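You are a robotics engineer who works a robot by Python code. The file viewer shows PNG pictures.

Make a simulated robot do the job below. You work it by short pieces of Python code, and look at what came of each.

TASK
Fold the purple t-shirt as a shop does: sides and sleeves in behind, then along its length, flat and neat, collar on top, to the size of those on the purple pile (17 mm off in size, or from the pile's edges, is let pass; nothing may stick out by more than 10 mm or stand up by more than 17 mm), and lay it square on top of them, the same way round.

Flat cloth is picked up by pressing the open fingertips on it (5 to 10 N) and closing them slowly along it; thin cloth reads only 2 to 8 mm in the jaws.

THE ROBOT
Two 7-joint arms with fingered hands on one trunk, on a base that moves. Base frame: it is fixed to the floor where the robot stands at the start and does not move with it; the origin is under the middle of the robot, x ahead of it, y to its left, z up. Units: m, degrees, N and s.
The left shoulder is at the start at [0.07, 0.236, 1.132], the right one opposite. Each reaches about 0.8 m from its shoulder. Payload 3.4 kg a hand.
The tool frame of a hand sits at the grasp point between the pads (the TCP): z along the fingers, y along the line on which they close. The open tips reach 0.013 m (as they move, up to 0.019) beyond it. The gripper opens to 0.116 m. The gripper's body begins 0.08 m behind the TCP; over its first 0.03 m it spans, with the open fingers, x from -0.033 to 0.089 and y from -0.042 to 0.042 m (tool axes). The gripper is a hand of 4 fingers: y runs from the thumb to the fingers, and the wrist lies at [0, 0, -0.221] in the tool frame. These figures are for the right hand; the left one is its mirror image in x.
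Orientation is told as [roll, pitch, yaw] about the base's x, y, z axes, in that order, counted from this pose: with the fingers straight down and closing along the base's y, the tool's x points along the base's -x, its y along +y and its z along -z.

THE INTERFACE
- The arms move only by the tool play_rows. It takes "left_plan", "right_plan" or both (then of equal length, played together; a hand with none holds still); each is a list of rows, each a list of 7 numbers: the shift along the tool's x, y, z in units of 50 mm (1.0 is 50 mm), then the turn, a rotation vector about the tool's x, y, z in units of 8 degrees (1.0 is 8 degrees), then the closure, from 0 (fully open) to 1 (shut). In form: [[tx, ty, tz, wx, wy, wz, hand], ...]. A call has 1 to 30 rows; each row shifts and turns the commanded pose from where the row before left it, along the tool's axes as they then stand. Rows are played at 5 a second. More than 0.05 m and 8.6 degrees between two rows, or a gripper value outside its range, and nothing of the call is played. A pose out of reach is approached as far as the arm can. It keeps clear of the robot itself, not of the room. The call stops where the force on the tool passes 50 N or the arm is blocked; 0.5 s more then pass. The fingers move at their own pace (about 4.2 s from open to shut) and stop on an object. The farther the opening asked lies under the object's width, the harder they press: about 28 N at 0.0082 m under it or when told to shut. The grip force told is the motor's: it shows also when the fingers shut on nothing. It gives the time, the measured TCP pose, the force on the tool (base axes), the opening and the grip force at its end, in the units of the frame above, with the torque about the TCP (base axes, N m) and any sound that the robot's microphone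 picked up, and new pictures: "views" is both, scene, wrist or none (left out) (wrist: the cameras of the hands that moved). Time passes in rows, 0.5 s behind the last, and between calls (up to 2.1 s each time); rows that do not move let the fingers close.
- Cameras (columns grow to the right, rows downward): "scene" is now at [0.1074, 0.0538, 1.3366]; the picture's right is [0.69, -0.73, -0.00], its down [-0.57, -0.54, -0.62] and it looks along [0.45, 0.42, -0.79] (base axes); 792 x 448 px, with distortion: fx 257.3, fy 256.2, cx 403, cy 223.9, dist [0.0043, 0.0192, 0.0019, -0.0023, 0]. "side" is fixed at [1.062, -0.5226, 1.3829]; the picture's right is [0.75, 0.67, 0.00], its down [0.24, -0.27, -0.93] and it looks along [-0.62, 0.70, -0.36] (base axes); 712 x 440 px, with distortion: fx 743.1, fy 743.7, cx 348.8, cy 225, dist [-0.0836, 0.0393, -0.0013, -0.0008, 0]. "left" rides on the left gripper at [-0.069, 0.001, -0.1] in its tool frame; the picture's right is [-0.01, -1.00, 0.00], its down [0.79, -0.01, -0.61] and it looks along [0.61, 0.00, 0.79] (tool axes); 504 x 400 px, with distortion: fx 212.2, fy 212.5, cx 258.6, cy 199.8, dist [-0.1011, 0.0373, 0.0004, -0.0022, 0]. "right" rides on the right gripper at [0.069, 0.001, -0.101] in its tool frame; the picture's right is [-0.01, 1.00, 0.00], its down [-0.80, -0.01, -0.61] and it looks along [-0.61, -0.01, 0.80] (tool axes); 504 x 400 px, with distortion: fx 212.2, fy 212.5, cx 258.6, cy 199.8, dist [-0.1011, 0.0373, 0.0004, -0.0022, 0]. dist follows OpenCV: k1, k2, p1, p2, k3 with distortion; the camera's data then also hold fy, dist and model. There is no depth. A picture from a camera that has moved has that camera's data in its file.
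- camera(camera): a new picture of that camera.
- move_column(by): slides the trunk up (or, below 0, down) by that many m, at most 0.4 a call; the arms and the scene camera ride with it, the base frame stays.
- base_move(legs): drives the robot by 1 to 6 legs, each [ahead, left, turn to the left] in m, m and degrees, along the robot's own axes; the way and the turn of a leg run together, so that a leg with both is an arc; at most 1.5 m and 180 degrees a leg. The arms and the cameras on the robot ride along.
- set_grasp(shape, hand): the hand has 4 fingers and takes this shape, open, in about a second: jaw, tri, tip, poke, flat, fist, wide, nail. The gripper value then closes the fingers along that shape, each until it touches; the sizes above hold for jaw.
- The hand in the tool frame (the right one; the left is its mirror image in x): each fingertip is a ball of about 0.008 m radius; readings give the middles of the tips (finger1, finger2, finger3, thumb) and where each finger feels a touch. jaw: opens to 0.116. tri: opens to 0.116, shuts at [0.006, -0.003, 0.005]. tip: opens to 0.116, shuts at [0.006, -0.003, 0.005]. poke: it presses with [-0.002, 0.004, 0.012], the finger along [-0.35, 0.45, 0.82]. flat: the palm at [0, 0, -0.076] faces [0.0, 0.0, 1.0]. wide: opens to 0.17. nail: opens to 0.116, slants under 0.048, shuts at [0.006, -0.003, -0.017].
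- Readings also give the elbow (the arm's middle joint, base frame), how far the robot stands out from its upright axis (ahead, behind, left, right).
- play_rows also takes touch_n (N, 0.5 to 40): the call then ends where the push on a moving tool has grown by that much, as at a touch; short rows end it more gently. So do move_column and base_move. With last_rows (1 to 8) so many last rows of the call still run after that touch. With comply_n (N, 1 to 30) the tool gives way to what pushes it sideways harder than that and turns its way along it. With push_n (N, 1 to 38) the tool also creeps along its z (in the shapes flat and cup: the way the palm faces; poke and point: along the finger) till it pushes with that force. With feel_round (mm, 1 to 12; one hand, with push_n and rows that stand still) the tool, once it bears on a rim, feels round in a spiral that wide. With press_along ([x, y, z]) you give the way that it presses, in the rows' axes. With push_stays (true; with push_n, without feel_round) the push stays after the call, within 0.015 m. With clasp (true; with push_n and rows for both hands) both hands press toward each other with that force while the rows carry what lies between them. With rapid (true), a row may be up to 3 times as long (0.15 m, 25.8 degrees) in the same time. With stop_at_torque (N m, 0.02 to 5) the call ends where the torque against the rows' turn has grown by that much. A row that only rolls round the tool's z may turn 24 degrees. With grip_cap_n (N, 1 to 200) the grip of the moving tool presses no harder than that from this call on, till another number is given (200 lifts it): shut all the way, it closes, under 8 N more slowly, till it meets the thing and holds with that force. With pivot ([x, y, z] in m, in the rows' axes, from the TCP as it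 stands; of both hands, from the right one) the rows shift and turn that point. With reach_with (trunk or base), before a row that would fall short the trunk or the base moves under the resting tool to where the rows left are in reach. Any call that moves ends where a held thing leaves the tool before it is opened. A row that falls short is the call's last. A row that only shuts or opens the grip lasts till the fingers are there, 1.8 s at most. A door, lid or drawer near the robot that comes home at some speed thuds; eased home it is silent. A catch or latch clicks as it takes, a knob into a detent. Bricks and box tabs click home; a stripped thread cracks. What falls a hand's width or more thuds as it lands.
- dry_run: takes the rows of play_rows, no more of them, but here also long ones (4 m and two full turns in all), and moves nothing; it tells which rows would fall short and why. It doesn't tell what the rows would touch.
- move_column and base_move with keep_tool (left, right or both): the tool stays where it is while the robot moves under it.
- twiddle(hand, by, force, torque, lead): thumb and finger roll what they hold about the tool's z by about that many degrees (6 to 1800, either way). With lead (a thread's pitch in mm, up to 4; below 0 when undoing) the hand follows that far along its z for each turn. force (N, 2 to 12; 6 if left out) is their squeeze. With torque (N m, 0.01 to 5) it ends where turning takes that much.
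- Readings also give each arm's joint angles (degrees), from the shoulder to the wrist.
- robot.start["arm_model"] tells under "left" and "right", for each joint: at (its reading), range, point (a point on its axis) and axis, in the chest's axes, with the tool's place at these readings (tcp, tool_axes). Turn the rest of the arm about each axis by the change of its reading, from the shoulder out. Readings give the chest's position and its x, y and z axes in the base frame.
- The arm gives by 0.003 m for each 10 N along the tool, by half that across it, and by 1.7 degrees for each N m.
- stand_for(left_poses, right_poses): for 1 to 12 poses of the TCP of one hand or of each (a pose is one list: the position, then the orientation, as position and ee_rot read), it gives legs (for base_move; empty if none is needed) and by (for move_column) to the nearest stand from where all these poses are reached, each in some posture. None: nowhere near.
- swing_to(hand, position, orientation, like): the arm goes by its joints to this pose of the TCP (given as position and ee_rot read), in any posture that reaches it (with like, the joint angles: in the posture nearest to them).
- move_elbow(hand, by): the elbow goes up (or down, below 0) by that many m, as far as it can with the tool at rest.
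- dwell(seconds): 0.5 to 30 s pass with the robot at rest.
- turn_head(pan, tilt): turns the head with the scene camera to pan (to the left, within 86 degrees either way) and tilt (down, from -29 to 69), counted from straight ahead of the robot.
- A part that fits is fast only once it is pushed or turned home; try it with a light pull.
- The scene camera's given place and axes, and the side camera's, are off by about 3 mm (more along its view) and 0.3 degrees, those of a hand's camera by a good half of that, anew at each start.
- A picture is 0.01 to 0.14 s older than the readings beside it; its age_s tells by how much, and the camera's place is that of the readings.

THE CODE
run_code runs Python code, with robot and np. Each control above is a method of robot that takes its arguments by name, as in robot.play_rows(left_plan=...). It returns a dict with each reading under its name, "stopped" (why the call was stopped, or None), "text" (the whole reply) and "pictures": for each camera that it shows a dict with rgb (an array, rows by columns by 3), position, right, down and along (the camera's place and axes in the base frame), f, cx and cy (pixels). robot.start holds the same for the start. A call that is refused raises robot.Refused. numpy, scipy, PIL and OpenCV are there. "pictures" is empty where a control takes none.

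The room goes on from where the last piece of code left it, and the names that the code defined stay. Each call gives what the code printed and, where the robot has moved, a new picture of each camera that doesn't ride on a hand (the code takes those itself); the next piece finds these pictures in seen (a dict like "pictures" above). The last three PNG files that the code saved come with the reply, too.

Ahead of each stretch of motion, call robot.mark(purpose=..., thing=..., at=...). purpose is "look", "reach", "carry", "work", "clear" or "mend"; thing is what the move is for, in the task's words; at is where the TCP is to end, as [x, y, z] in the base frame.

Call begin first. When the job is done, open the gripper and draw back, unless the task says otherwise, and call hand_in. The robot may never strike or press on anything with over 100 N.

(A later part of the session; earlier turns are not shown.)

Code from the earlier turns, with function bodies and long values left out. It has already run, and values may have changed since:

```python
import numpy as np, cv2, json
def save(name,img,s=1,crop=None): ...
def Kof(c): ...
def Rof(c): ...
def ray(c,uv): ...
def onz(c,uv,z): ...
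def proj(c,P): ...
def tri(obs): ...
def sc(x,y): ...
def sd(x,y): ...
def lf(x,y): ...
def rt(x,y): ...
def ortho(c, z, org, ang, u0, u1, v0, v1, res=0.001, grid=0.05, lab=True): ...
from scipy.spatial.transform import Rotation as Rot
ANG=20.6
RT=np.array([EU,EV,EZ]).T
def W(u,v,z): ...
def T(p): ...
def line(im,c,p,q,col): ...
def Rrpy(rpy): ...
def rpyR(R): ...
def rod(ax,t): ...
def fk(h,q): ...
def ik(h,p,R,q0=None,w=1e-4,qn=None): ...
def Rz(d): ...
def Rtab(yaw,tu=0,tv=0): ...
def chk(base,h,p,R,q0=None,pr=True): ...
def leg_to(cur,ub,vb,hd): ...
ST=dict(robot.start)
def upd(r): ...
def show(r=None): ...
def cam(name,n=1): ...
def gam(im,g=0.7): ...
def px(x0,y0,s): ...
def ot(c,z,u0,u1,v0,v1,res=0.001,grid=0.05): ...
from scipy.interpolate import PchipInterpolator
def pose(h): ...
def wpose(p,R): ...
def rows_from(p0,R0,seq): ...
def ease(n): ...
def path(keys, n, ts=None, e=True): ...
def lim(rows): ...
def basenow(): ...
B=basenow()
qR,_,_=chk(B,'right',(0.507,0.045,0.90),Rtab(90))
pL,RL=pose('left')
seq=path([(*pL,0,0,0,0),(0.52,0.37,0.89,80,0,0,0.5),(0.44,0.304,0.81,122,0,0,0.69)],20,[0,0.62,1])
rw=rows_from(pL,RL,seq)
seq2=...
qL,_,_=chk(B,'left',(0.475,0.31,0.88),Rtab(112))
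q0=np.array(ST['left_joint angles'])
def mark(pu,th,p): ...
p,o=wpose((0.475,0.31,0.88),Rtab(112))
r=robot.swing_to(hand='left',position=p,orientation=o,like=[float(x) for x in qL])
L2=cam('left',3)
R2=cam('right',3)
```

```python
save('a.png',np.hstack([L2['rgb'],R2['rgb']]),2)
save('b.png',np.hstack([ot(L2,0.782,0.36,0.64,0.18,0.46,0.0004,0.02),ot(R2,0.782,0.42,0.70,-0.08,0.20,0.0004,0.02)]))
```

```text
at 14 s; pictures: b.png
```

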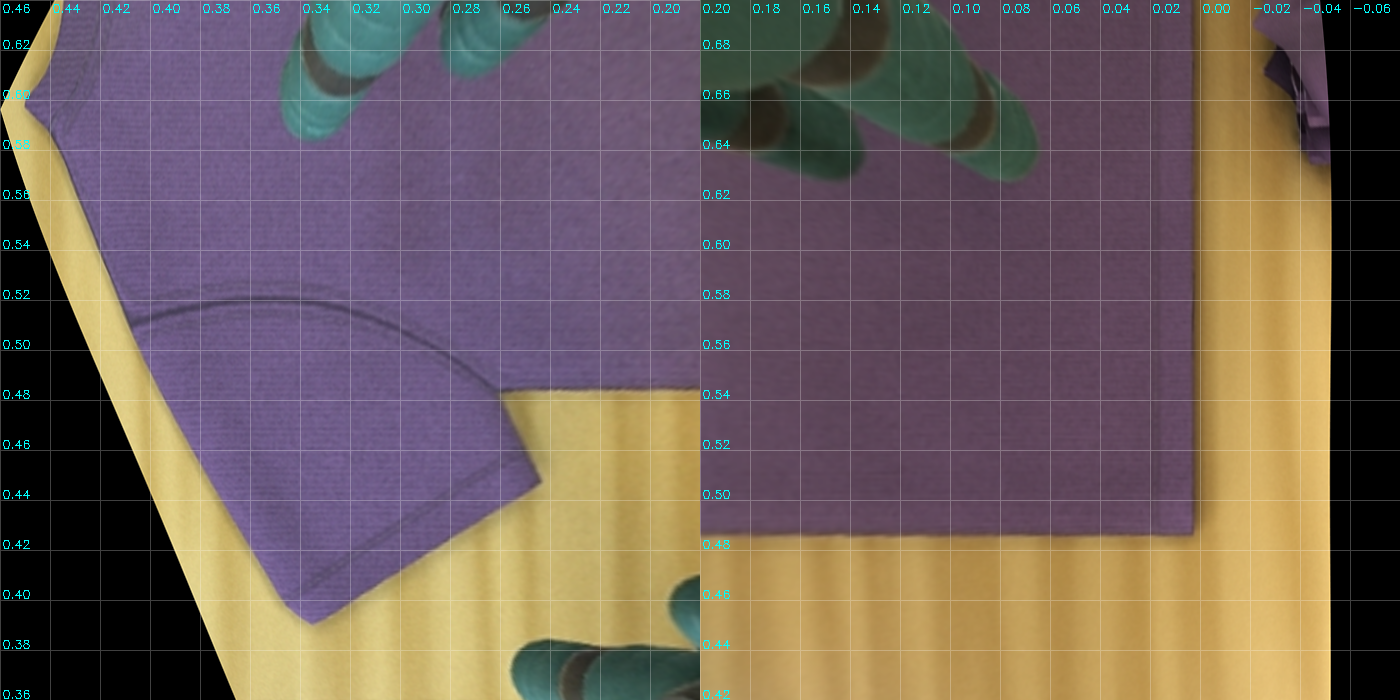

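View /workdir/runs/start0/a.png

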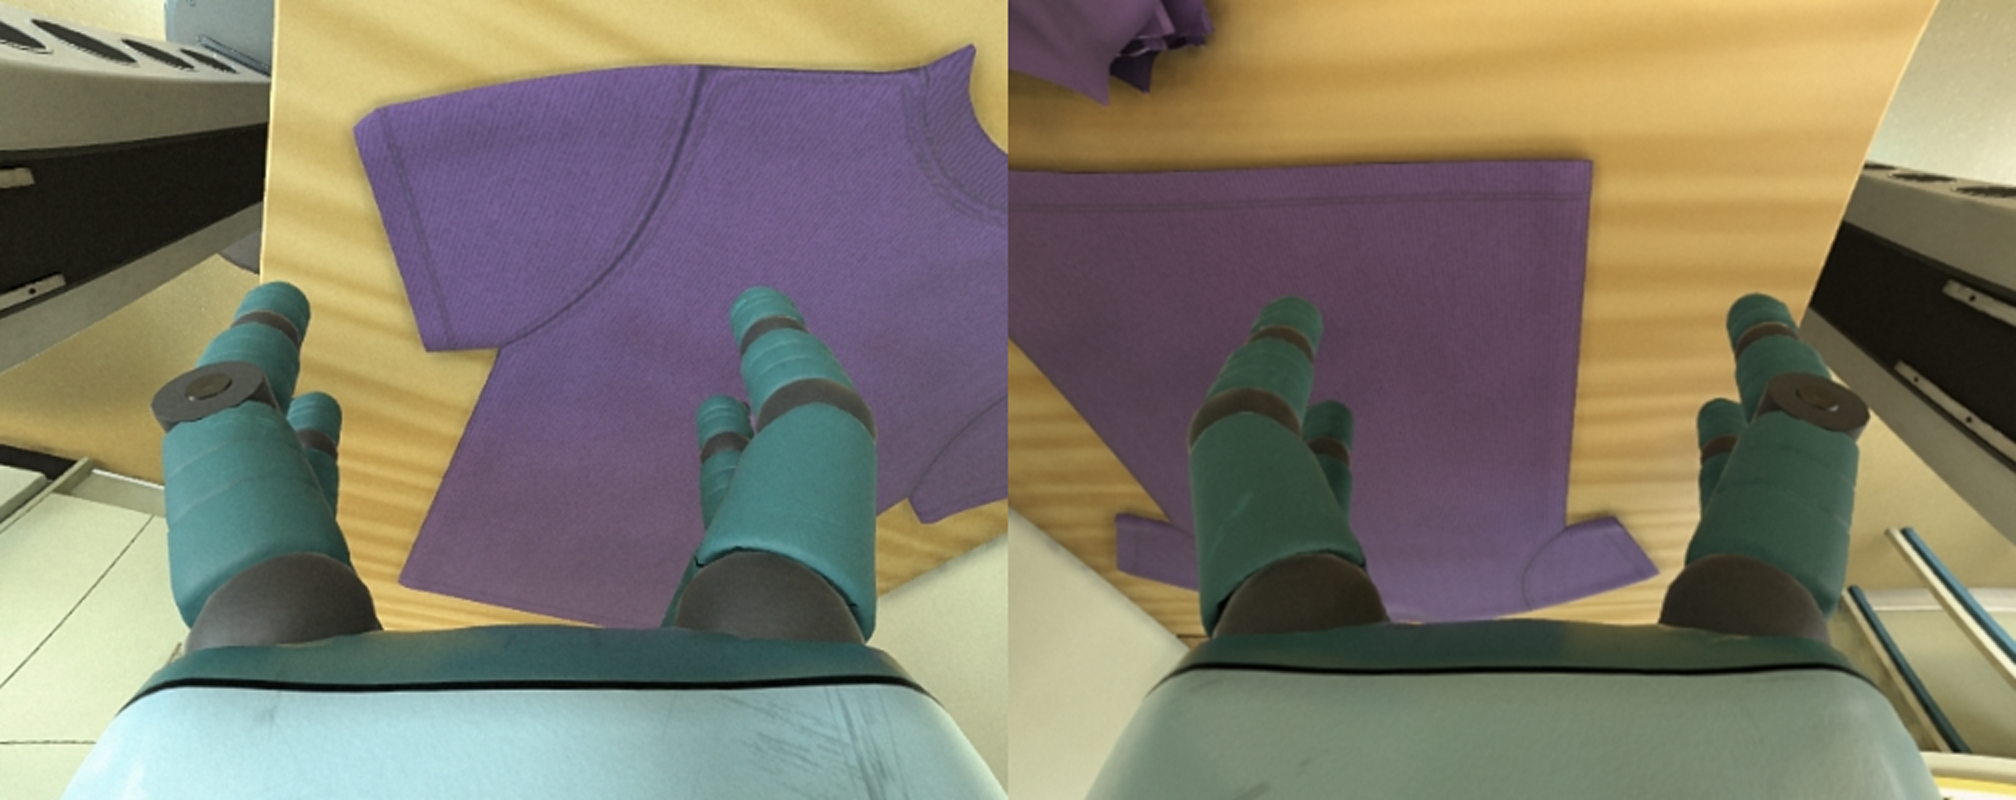

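```python
def play(L=None,R=None,dry=False,**kw):
    a={}
    if L is not None: a['left_plan']=rows_from(*pose('left'),L)
    if R is not None: a['right_plan']=rows_from(*pose('right'),R)
    if dry:
        print([lim(v) for v in a.values()]);print(robot.dry_run(**a)['text'].split('\n')[0::2]);return
    r=robot.play_rows(**a,**kw);show(r)
    ex=[l for l in r['text'].split('\n') if not any(l.startswith(s) for s in('left_','right_','time_s','trunk tr','robot x','stands out','chest','head pan'))]
    if ex: print(ex)
    return r
def tips(h):
    p,R=pose(h);return (np.array(ST[h+'_fingertips'])@R.T+p).round(4)
pL,_=pose('left');pR,_=pose('right')
sL=path([(*pL,112,0,0,0),(0.452,0.305,0.83,119,0,0,0.5),(0.438,0.3025,0.808,121.7,0,0,0.69)],15,[0,.6,1])
sR=path([(*pR,90,0,0,0),(0.508,0.045,0.83,90,0,0,0.5),(0.506,0.045,0.808,90,0,0,0.69)],15,[0,.6,1])
sL=[(p,R,min(0.69,0.055*(i+1))) for i,(p,R,c) in enumerate(sL)];sR=[(p,R,min(0.69,0.055*(i+1))) for i,(p,R,c) in enumerate(sR)]
play(sL,sR,dry=True)
mark('reach','near sleeve and side of the purple t-shirt',(0.438,0.3025,0.79))
r=play(sL,sR,views='wrist')
print(ST['left_fingertips'],ST['right_fingertips']);print(tips('left'),tips('right'))
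save('a.png',np.hstack([r['pictures']['left']['rgb'],r['pictures']['right']['rgb']]),2)
```

```text
[(np.float64(0.14), np.float64(0.11)), (np.float64(0.16), np.float64(0.02))]
['every row is in reach', 'right fingertips at the last pose, as now bent (base frame): [[0.402, 0.179, 0.803], [0.389, 0.215, 0.803], [0.513, 0.261, 0.803], [0.526, 0.225, 0.803]]']
stopped None
l [0.4385 0.3031 0.8075] rpy [ -0.3  -0.2 121.5] F [-0.3 -0.3  0.7] open 0.0354 grip 0.1 q [49.0, 56.4, -95.0, 137.3, -134.9, 81.8, 117.2]
r [0.5053 0.0453 0.8084] rpy [ 0.1  0.  90.1] F [-0.6  0.4  0.7] open 0.0345 grip 0.1 q [65.3, 40.9, -101.8, 121.9, -121.4, 77.3, 86.2]
base [0.191 0.154] -0.5 chest z 1.2107 t 18.6
["left joints allow a turn about the tool's z of: [310.0, -60.0]", "right joints allow a turn about the tool's z of: [120.0, -270.0]"]
[[-0.0186, 0.0265, 0.0053], [0.0186, 0.0246, 0.0043], [0.0189, -0.0251, 0.0042], [-0.019, -0.0262, 0.0048]] [[0.0191, 0.0252, 0.005], [-0.0196, 0.0267, 0.0048], [-0.0199, -0.0261, 0.0047], [0.019, -0.0247, 0.0051]]
[[0.4062 0.3051 0.8021]
 [0.4272 0.2744 0.803 ]
 [0.4698 0.3001 0.8034]
 [0.4509 0.333  0.8029]] [[0.4802 0.0261 0.8034]
 [0.4786 0.0648 0.8036]
 [0.5314 0.0652 0.8037]
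 [0.5301 0.0263 0.8033]]
at 19 s; pictures: scene, side
```

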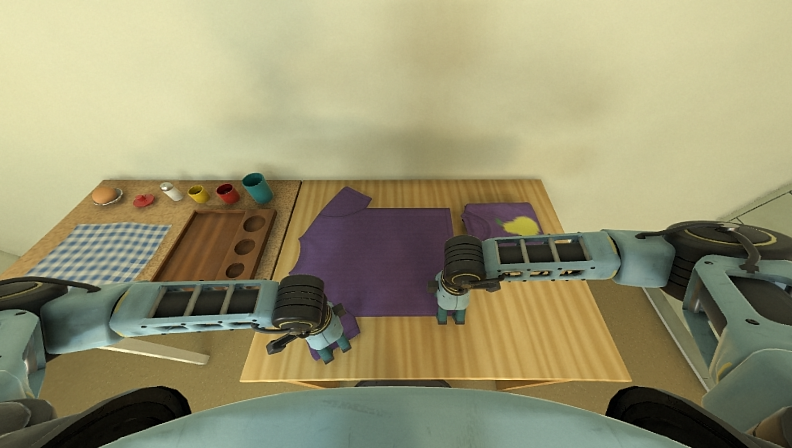

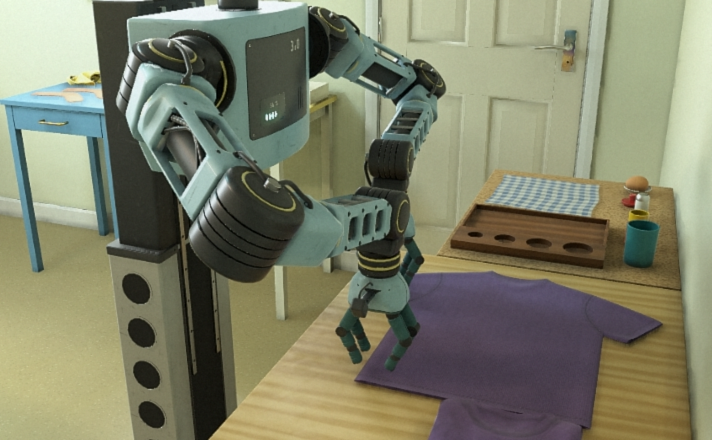

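```python
def wr(r=None,name='a.png',s=1.5):
    if r is None: ims=[cam('left',2)['rgb'],cam('right',2)['rgb']]
    else: ims=[r['pictures'][h]['rgb'] for h in('left','right') if h in r['pictures']]
    save(name,gam(np.hstack(ims),0.8),s)
def hold(h,n,c): p,R=pose(h);return [(p,R,c)]*n
pL,RL=pose('left');pR,RR=pose('right')
sL=[(np.array([0.438,0.3025,z]),Rtab(121.7),0.69) for z in (0.803,0.799,0.797,0.797,0.797,0.797,0.797)]
sR=[(np.array([0.506,0.045,z]),Rtab(90),0.69) for z in (0.803,0.799,0.797,0.797,0.797,0.797,0.797)]
r=play(sL,sR,push_n=7,views='wrist');print(r['text'])
print(tips('left'),tips('right'));wr(r)
```

```text
stopped None
l [0.4381 0.302  0.7948] rpy [ -0.3   0.2 122. ] F [-0.8  0.1  7.1] open 0.0357 grip 0.1 q [47.5, 55.8, -95.6, 135.3, -136.9, 80.1, 117.4]
r [0.5061 0.045  0.7954] rpy [-0.3  0.  89.7] F [-0.6 -1.1  5.4] open 0.0354 grip 0.1 q [63.9, 40.3, -102.6, 120.1, -123.3, 76.1, 86.4]
base [0.191 0.154] -0.5 chest z 1.2108 t 20.2
["left joints allow a turn about the tool's z of: [310.0, -60.0]", "right joints allow a turn about the tool's z of: [120.0, -280.0]"]
time_s: 20.2
left_position: [0.3038, 0.4368, 0.7948]
left_ee_rot: [-0.3, 0.2, 142.6]
left_contact_force: [-0.8, -0.2, 7.1]
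left_mean force: [-0.68, 0.13, 8.8]
left_ft_torque: [0.18, -0.13, 0.03]
left_opening: 0.0357
left_gripper_force: 0.1
left_shape: jaw
left_fingertips: [[-0.0186, 0.0265, 0.0053], [0.0199, 0.0262, 0.0054], [0.0195, -0.0241, 0.0044], [-0.0191, -0.0253, 0.0034]]
left_joint angles: [47.5, 55.8, -95.6, 135.3, -136.9, 80.1, 117.4]
left_elbow: [0.157, 0.695, 1.089]
right_position: [0.4579, 0.2202, 0.7954]
right_ee_rot: [-0.3, 0.0, 110.3]
right_contact_force: [-0.2, -1.2, 5.4]
right_mean force: [-0.27, -0.6, 4.08]
right_ft_torque: [0.09, -0.15, -0.02]
right_opening: 0.0354
right_gripper_force: 0.1
right_shape: jaw
right_fingertips: [[0.0191, 0.0252, 0.005], [-0.0196, 0.0267, 0.0048], [-0.0199, -0.0261, 0.0047], [0.0185, -0.0267, 0.0049]]
right_joint angles: [63.9, 40.3, -102.6, 120.1, -123.3, 76.1, 86.4]
right_elbow: [0.516, -0.066, 1.105]
left joints allow a turn about the tool's z of: [310.0, -60.0]
right joints allow a turn about the tool's z of: [120.0, -280.0]
trunk travel left (down, up): [-0.718, 0.222]
robot x, y, heading: [0.1243, 0.2108, 20.1]
stands out: [0.38, 0.26, 0.51, 0.46]
chest position: [0.1268, 0.2075, 1.2108]
chest axes: [[0.9377, 0.3474, -0.0011], [-0.3474, 0.9377, 0.0], [0.001, 0.0004, 1.0]]
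head pan, tilt: [-0.1, 54.9]
[[0.4058 0.3037 0.7893]
 [0.4264 0.2712 0.7893]
 [0.4689 0.2982 0.7906]
 [0.4494 0.3316 0.7915]] [[0.4808 0.026  0.7903]
 [0.4795 0.0648 0.7905]
 [0.5323 0.0648 0.7908]
 [0.5327 0.0264 0.7906]]
at 20 s; pictures: scene, side, a.png
```

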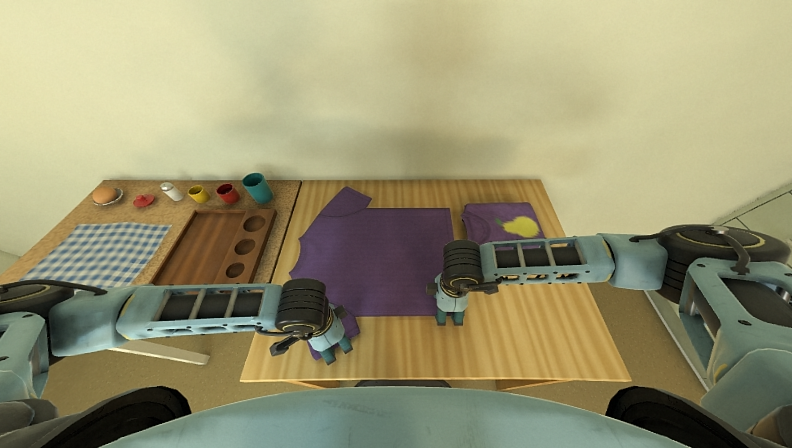

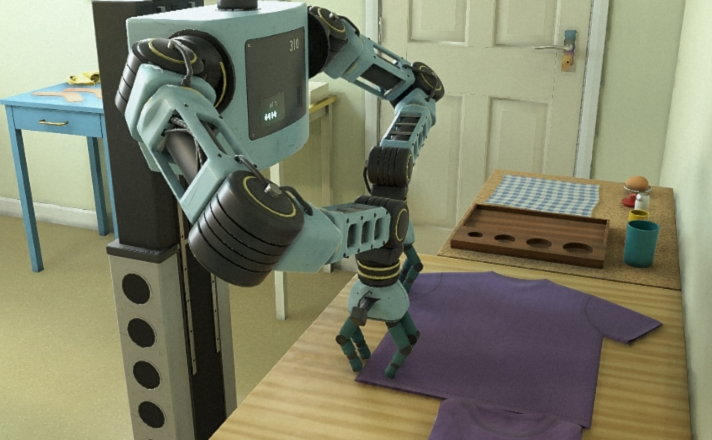

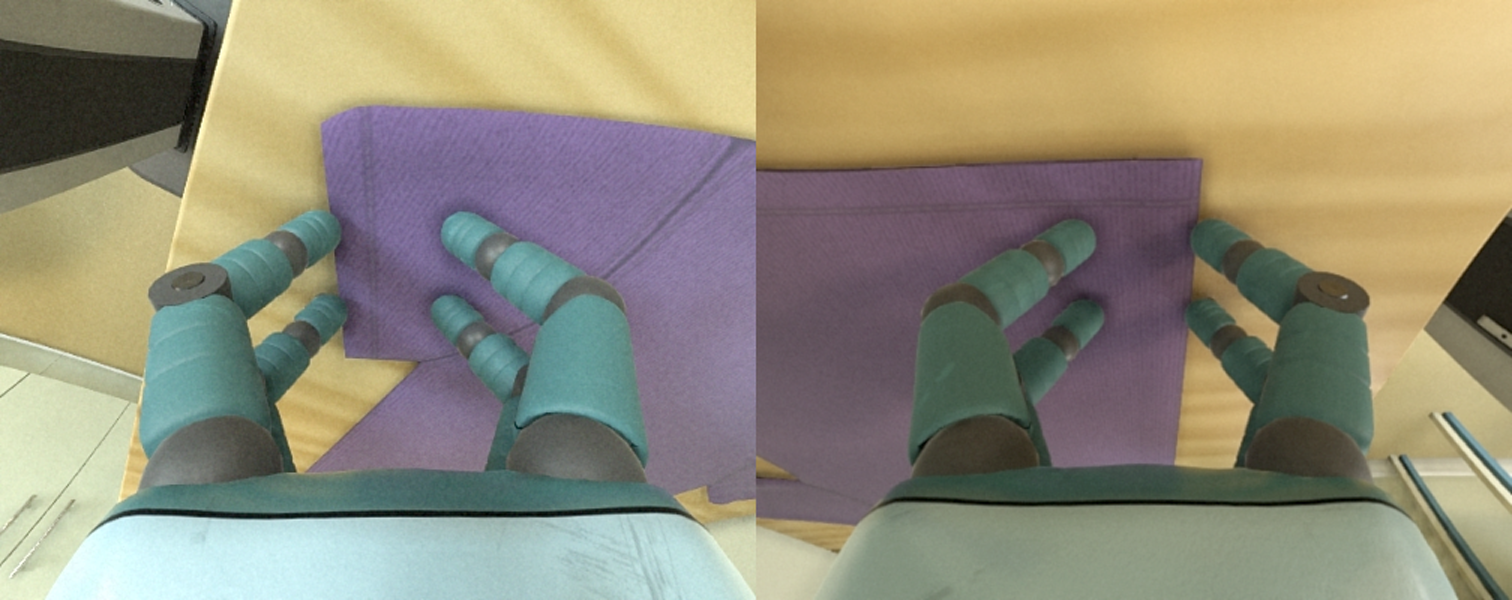

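```python
def pinch_seq(h,d,shift,c0,n=8,extra=4):
    p,R=pose(h);d=np.array([d[0],d[1],0.])
    s=[(p+d*shift*(i+1)/n,R,c0+(1-c0)*(i+1)/n) for i in range(n)]
    return s+[s[-1]]*extra
mark('work','near sleeve and side of the purple t-shirt',(0.45,0.31,0.795))
r=play(pinch_seq('left',(0.85,0.526),0.014,0.69),pinch_seq('right',(1,0),0.014,0.69),push_n=7,views='wrist')
print(tips('left'),tips('right'));wr(r)
```

```text
stopped None
l [0.4488 0.3085 0.7922] rpy [  0.    0.2 121.9] F [-1.9 -0.6  7.3] open 0.0157 grip 28.0 q [48.1, 56.8, -94.7, 133.6, -135.0, 78.5, 114.7]
r [0.5192 0.045  0.7941] rpy [ 0.   0.  89.7] F [-2.1 -0.2  7.1] open 0.0145 grip 28.6 q [64.2, 39.6, -101.7, 117.3, -121.6, 75.5, 83.9]
base [0.191 0.154] -0.5 chest z 1.2108 t 23.1
["left joints allow a turn about the tool's z of: [310.0, -90.0]", "right joints allow a turn about the tool's z of: [130.0, -270.0]"]
[[0.4344 0.3219 0.7929]
 [0.4511 0.287  0.7907]
 [0.4648 0.296  0.7909]
 [0.4473 0.3301 0.7904]] [[0.5146 0.0254 0.7946]
 [0.5125 0.0644 0.7932]
 [0.5261 0.0644 0.7928]
 [0.5282 0.0275 0.7936]]
at 23 s; pictures: scene, side, a.png
```

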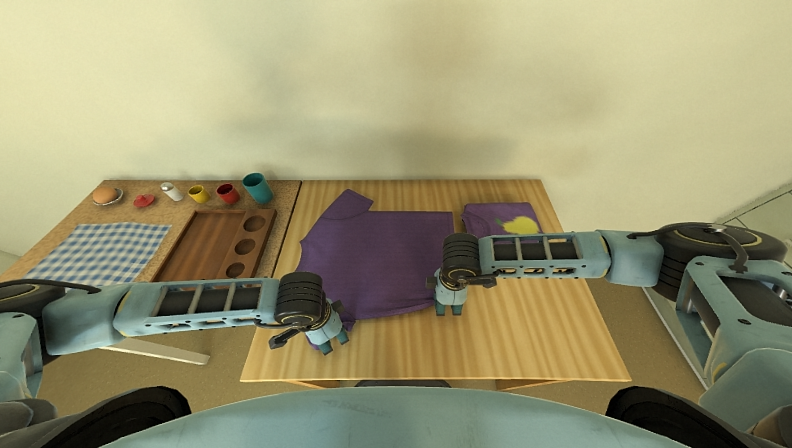

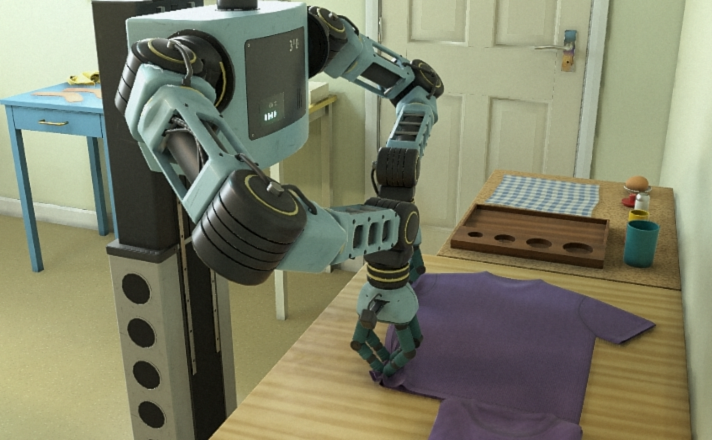

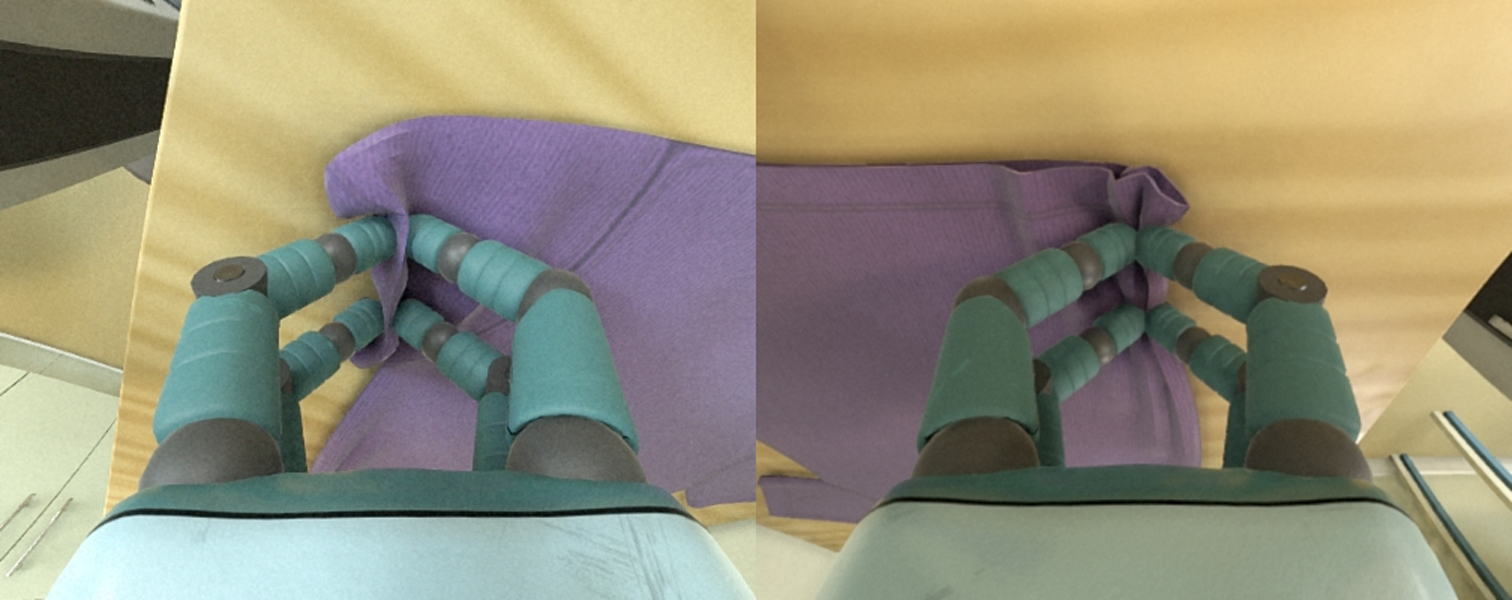

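```python
L3=cam('left',3);R3=cam('right',3);D3=cam('side',3);S3=cam('scene',3)
save('a.png',gam(np.hstack([L3['rgb'][60:270,180:360],R3['rgb'][60:270,150:330]]),0.7),4)
save('b.png',gam(D3['rgb']),5,(340,320,520,430))
save('c.png',np.hstack([ot(D3,0.783,0.36,0.96,-0.08,0.5,0.0008),ot(S3,0.783,0.36,0.96,-0.08,0.5,0.0008)]))
```

```text
at 23 s; pictures: a.png, b.png, c.png
```

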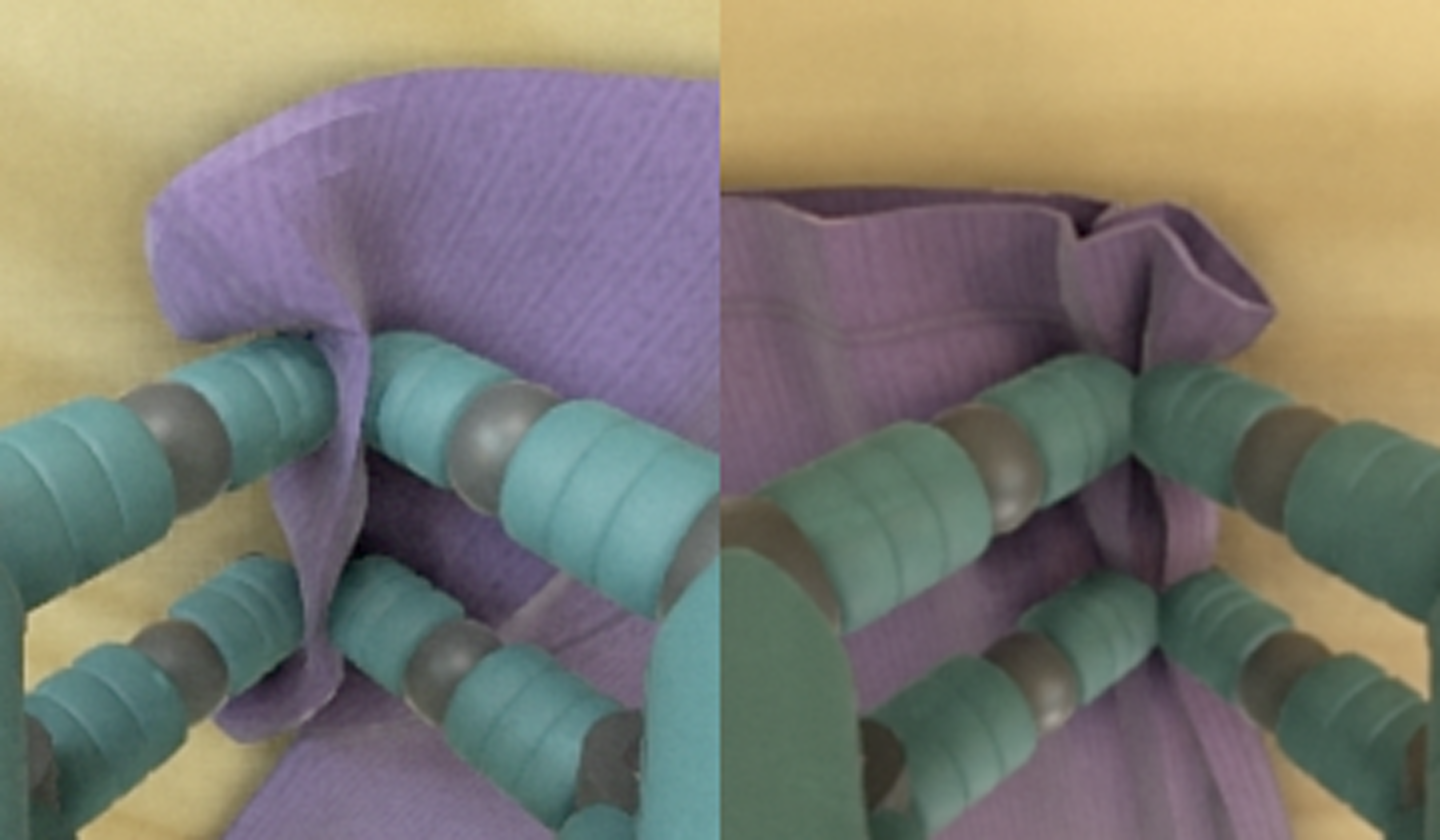

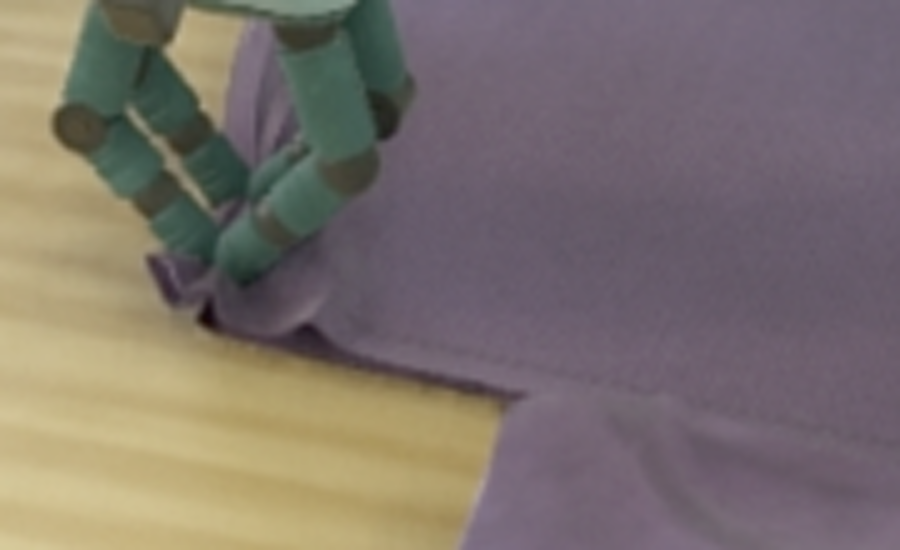

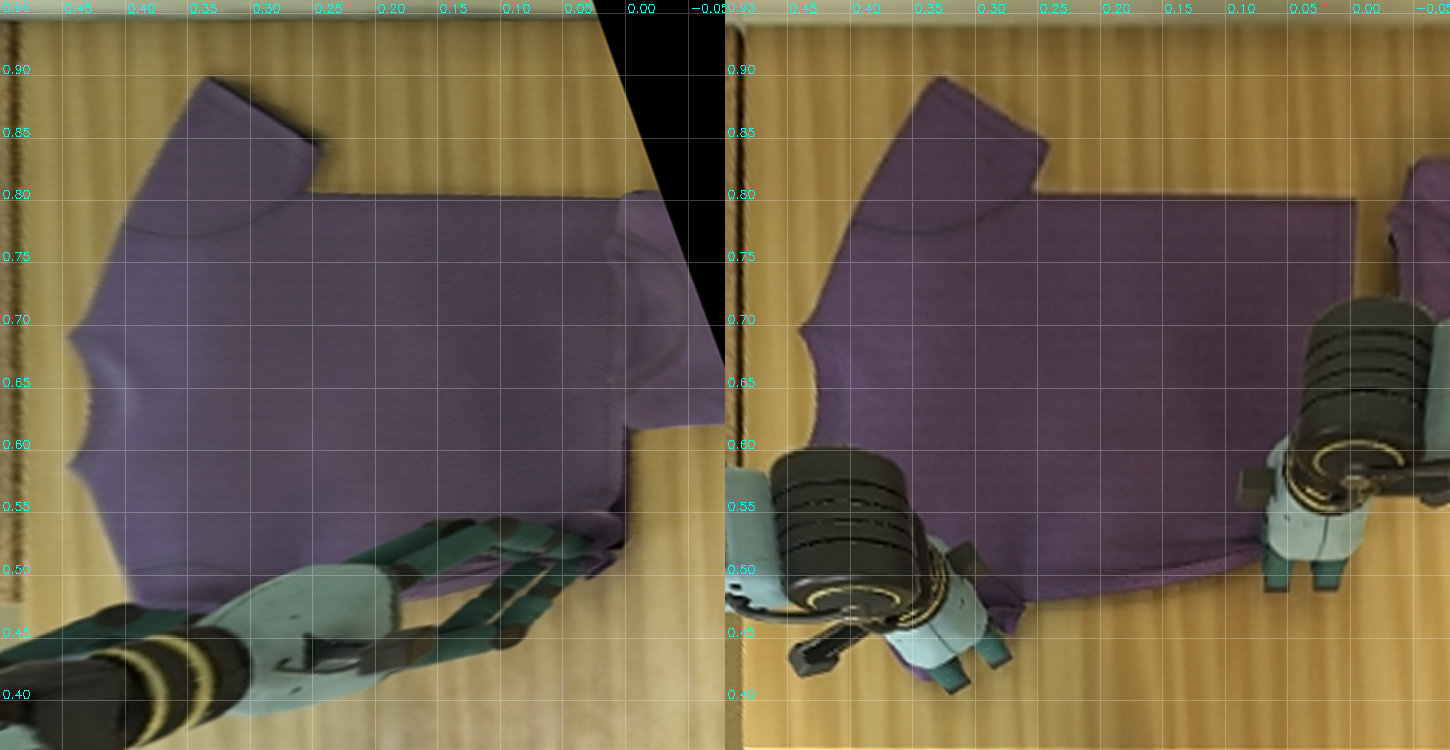

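```python
pL,_=pose('left');pR,_=pose('right')
sL=path([(*pL,122,0,0,1),(0.458,0.308,0.825,118,0,0,1),(0.482,0.307,0.855,111,-3,0,1)],9)
sR=path([(*pR,90,0,0,1),(0.522,0.045,0.808,90,0,0,1),(0.53,0.045,0.821,90,-4,0,1)],9)
play(sL,sR,dry=True)
mark('work','near sleeve and side of the purple t-shirt',(0.65,0.305,0.805))
r=play(sL,sR,views='wrist');wr(r)
def zoomw(name='b.png'):
    L=cam('left',3);R=cam('right',3)
    save(name,gam(np.hstack([L['rgb'][40:290,150:390],R['rgb'][40:290,130:370]]),0.7),3);return L,R
L3,R3=zoomw()
```

```text
[(np.float64(0.2), np.float64(0.24)), (np.float64(0.08), np.float64(0.14))]
['every row is in reach', 'right fingertips at the last pose, as now bent (base frame): [[0.484, 0.209, 0.819], [0.468, 0.244, 0.818], [0.481, 0.249, 0.818], [0.496, 0.215, 0.817]]']
stopped stopped in row 6 (right hand): the held thing left the tool; the commanded pose is now the measured one
l [0.4648 0.3078 0.8332] rpy [  0.5  -0.2 116.1] F [-1.  -0.4 -0.5] open 0.0145 grip 28.5 q [53.2, 57.8, -90.5, 136.8, -126.3, 83.1, 107.7]
r [0.5244 0.0449 0.8107] rpy [ 0.5  0.  90.2] F [-0.9 -1.   1.1] open 0.0067 grip 0.1 q [65.9, 40.2, -100.1, 118.5, -118.7, 77.3, 82.7]
base [0.191 0.154] -0.5 chest z 1.2107 t 24.7
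["left joints allow a turn about the tool's z of: [300.0, -70.0]", "right joints allow a turn about the tool's z of: [130.0, -270.0]", 'stopped in row 6 (right hand): the held thing left the tool; the commanded pose is now the measured one']
at 27 s; pictures: scene, side, a.png, b.png
```

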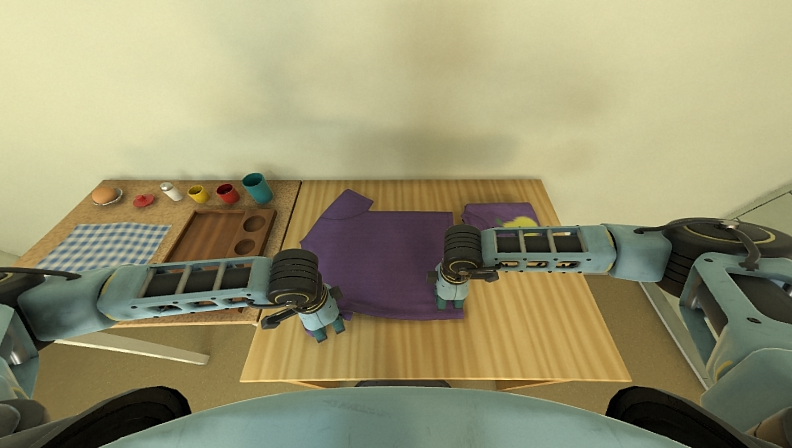

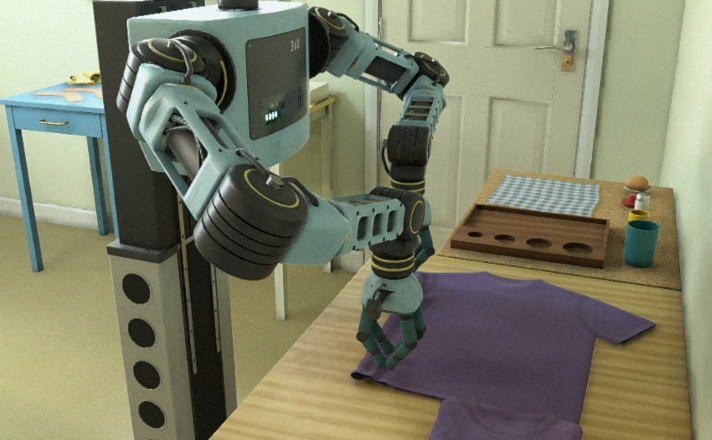

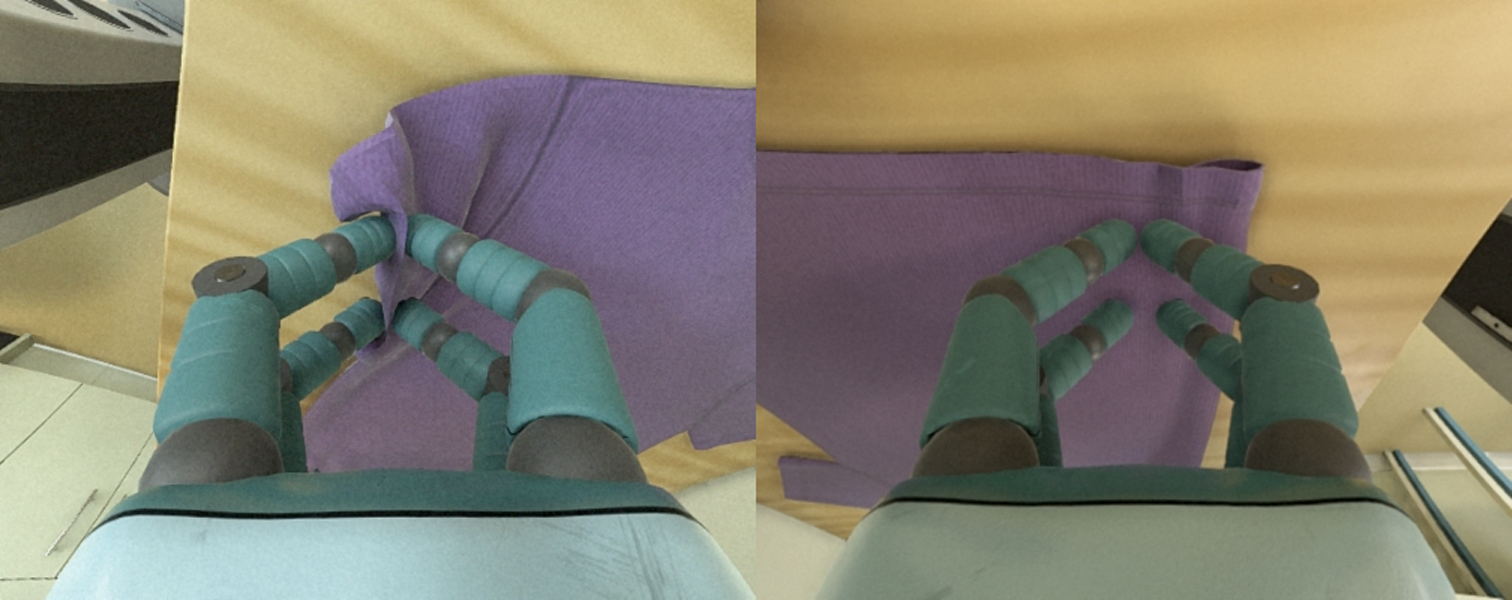

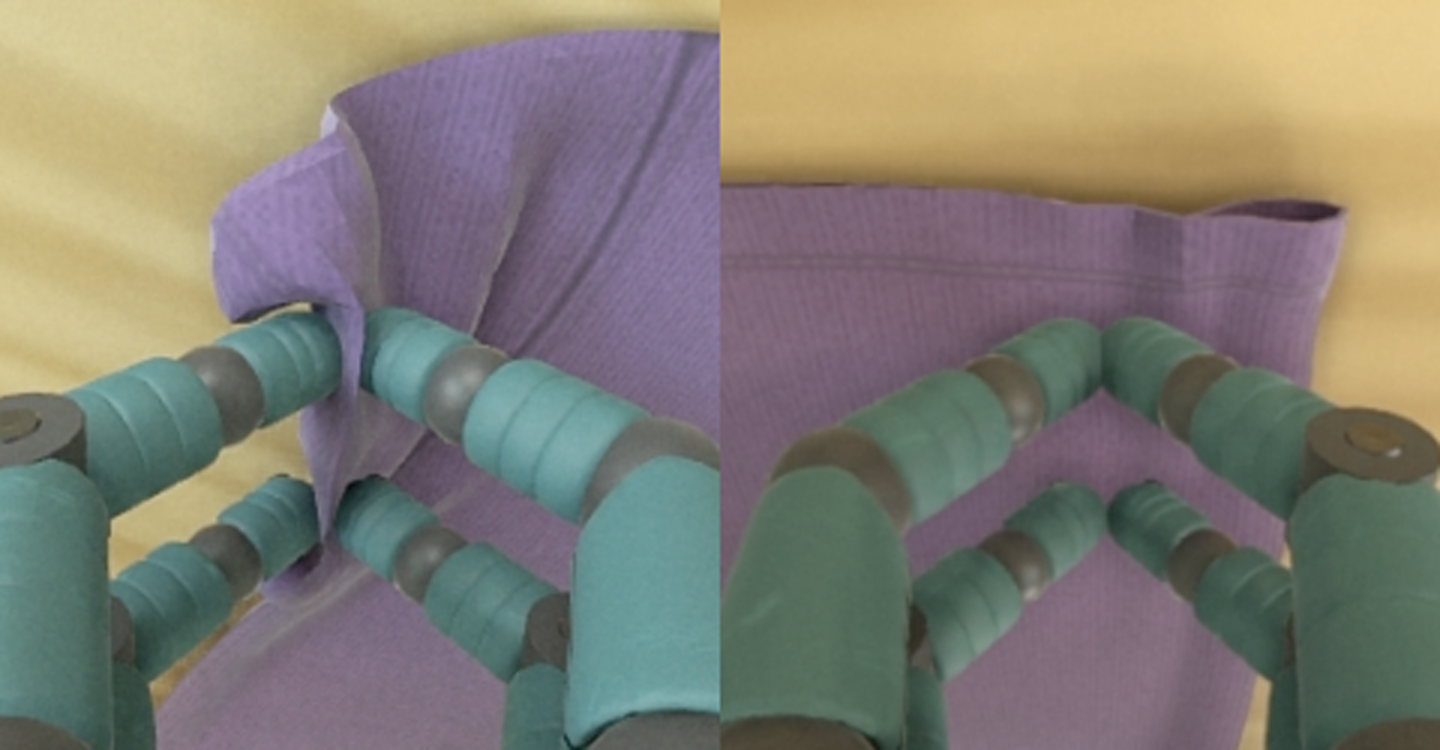

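```python
S4=cam('scene',3);D4=cam('side',3)
save('a.png',np.hstack([gam(ot(R3,0.784,0.42,0.62,-0.04,0.2,0.0004,0.02)),gam(ot(S4,0.784,0.42,0.62,-0.04,0.3,0.0004,0.02))]))
save('b.png',gam(D4['rgb']),4,(330,250,680,440))
```

```text
at 28 s; pictures: a.png, b.png
```

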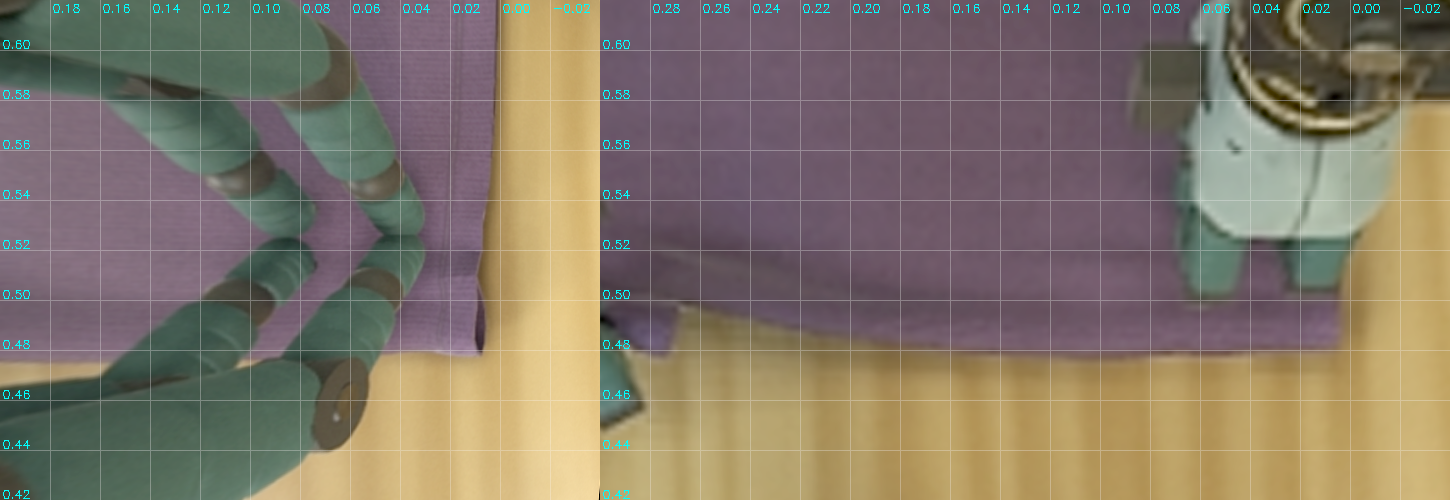

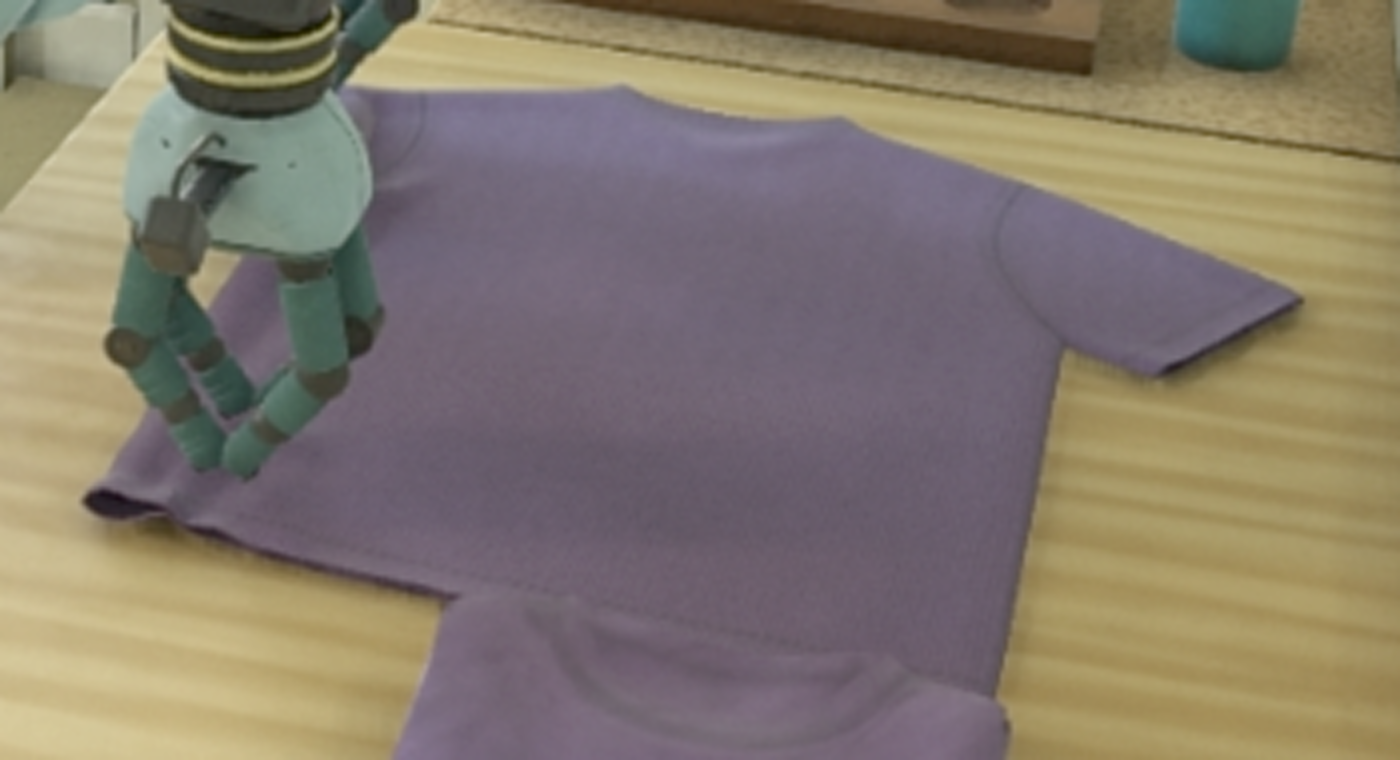

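```python
p,e=tri([(D4,px(330,250,4)(83,502)),(R3,px(130,40,3)(627,208))]);print(T(p).round(4),e)
# edge line from two cameras at several heights
for z in (0.783,0.788,0.793,0.798):
    out=[]
    for c in (D4,S4,R3):
        im=ot(c,z,0.44,0.53,0.0,0.3,0.0005,None).astype(float)
        pur=(im[...,2]-im[...,1]>3)
        row=[]
        for v in (0.015,0.03,0.05,0.07,0.1,0.15,0.2,0.25):
            col=pur[:,int((0.3-v)/0.0005)];i=np.where(col)[0]
            row.append(round(0.53-i.max()*0.0005,4) if len(i) else None)
        out.append(row)
    print(z);[print('  ',o) for o in out]
save('a.png',gam(D4['rgb']),10,(335,335,455,400))
```

```text
[0.4768 0.0074 0.7842] [1.1, 1.1]
0.783
   [np.float64(0.477), np.float64(0.478), np.float64(0.477), np.float64(0.477), np.float64(0.487), np.float64(0.4785), np.float64(0.4715), np.float64(0.514)]
   [np.float64(0.482), np.float64(0.482), np.float64(0.481), np.float64(0.4815), np.float64(0.48), np.float64(0.482), np.float64(0.4875), np.float64(0.497)]
   [np.float64(0.478), np.float64(0.48), np.float64(0.5245), np.float64(0.5005), np.float64(0.4775), np.float64(0.48), np.float64(0.477), np.float64(0.4775)]
0.788
   [np.float64(0.48), np.float64(0.4805), np.float64(0.4795), np.float64(0.4795), np.float64(0.485), np.float64(0.476), np.float64(0.475), np.float64(0.513)]
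   [np.float64(0.481), np.float64(0.4805), np.float64(0.4795), np.float64(0.4805), np.float64(0.4785), np.float64(0.4805), np.float64(0.486), np.float64(0.496)]
   [np.float64(0.48), np.float64(0.482), np.float64(0.521), np.float64(0.497), np.float64(0.516), np.float64(0.4785), np.float64(0.479), None]
0.793
   [np.float64(0.484), np.float64(0.4825), np.float64(0.483), np.float64(0.505), np.float64(0.508), np.float64(0.478), None, np.float64(0.513)]
   [np.float64(0.4795), np.float64(0.4795), np.float64(0.4785), np.float64(0.479), np.float64(0.4775), np.float64(0.4795), np.float64(0.485), np.float64(0.495)]
   [np.float64(0.482), np.float64(0.4835), np.float64(0.517), np.float64(0.494), np.float64(0.511), np.float64(0.48), np.float64(0.481), None]
0.798
   [np.float64(0.486), np.float64(0.4855), np.float64(0.485), np.float64(0.5), np.float64(0.505), np.float64(0.4805), np.float64(0.53), np.float64(0.5145)]
   [np.float64(0.4785), np.float64(0.478), np.float64(0.4775), np.float64(0.4775), np.float64(0.476), np.float64(0.478), np.float64(0.4835), np.float64(0.4935)]
   [np.float64(0.4845), np.float64(0.4855), np.float64(0.5125), np.float64(0.49), np.float64(0.508), np.float64(0.482), np.float64(0.483), None]
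at 28 s; pictures: a.png
```

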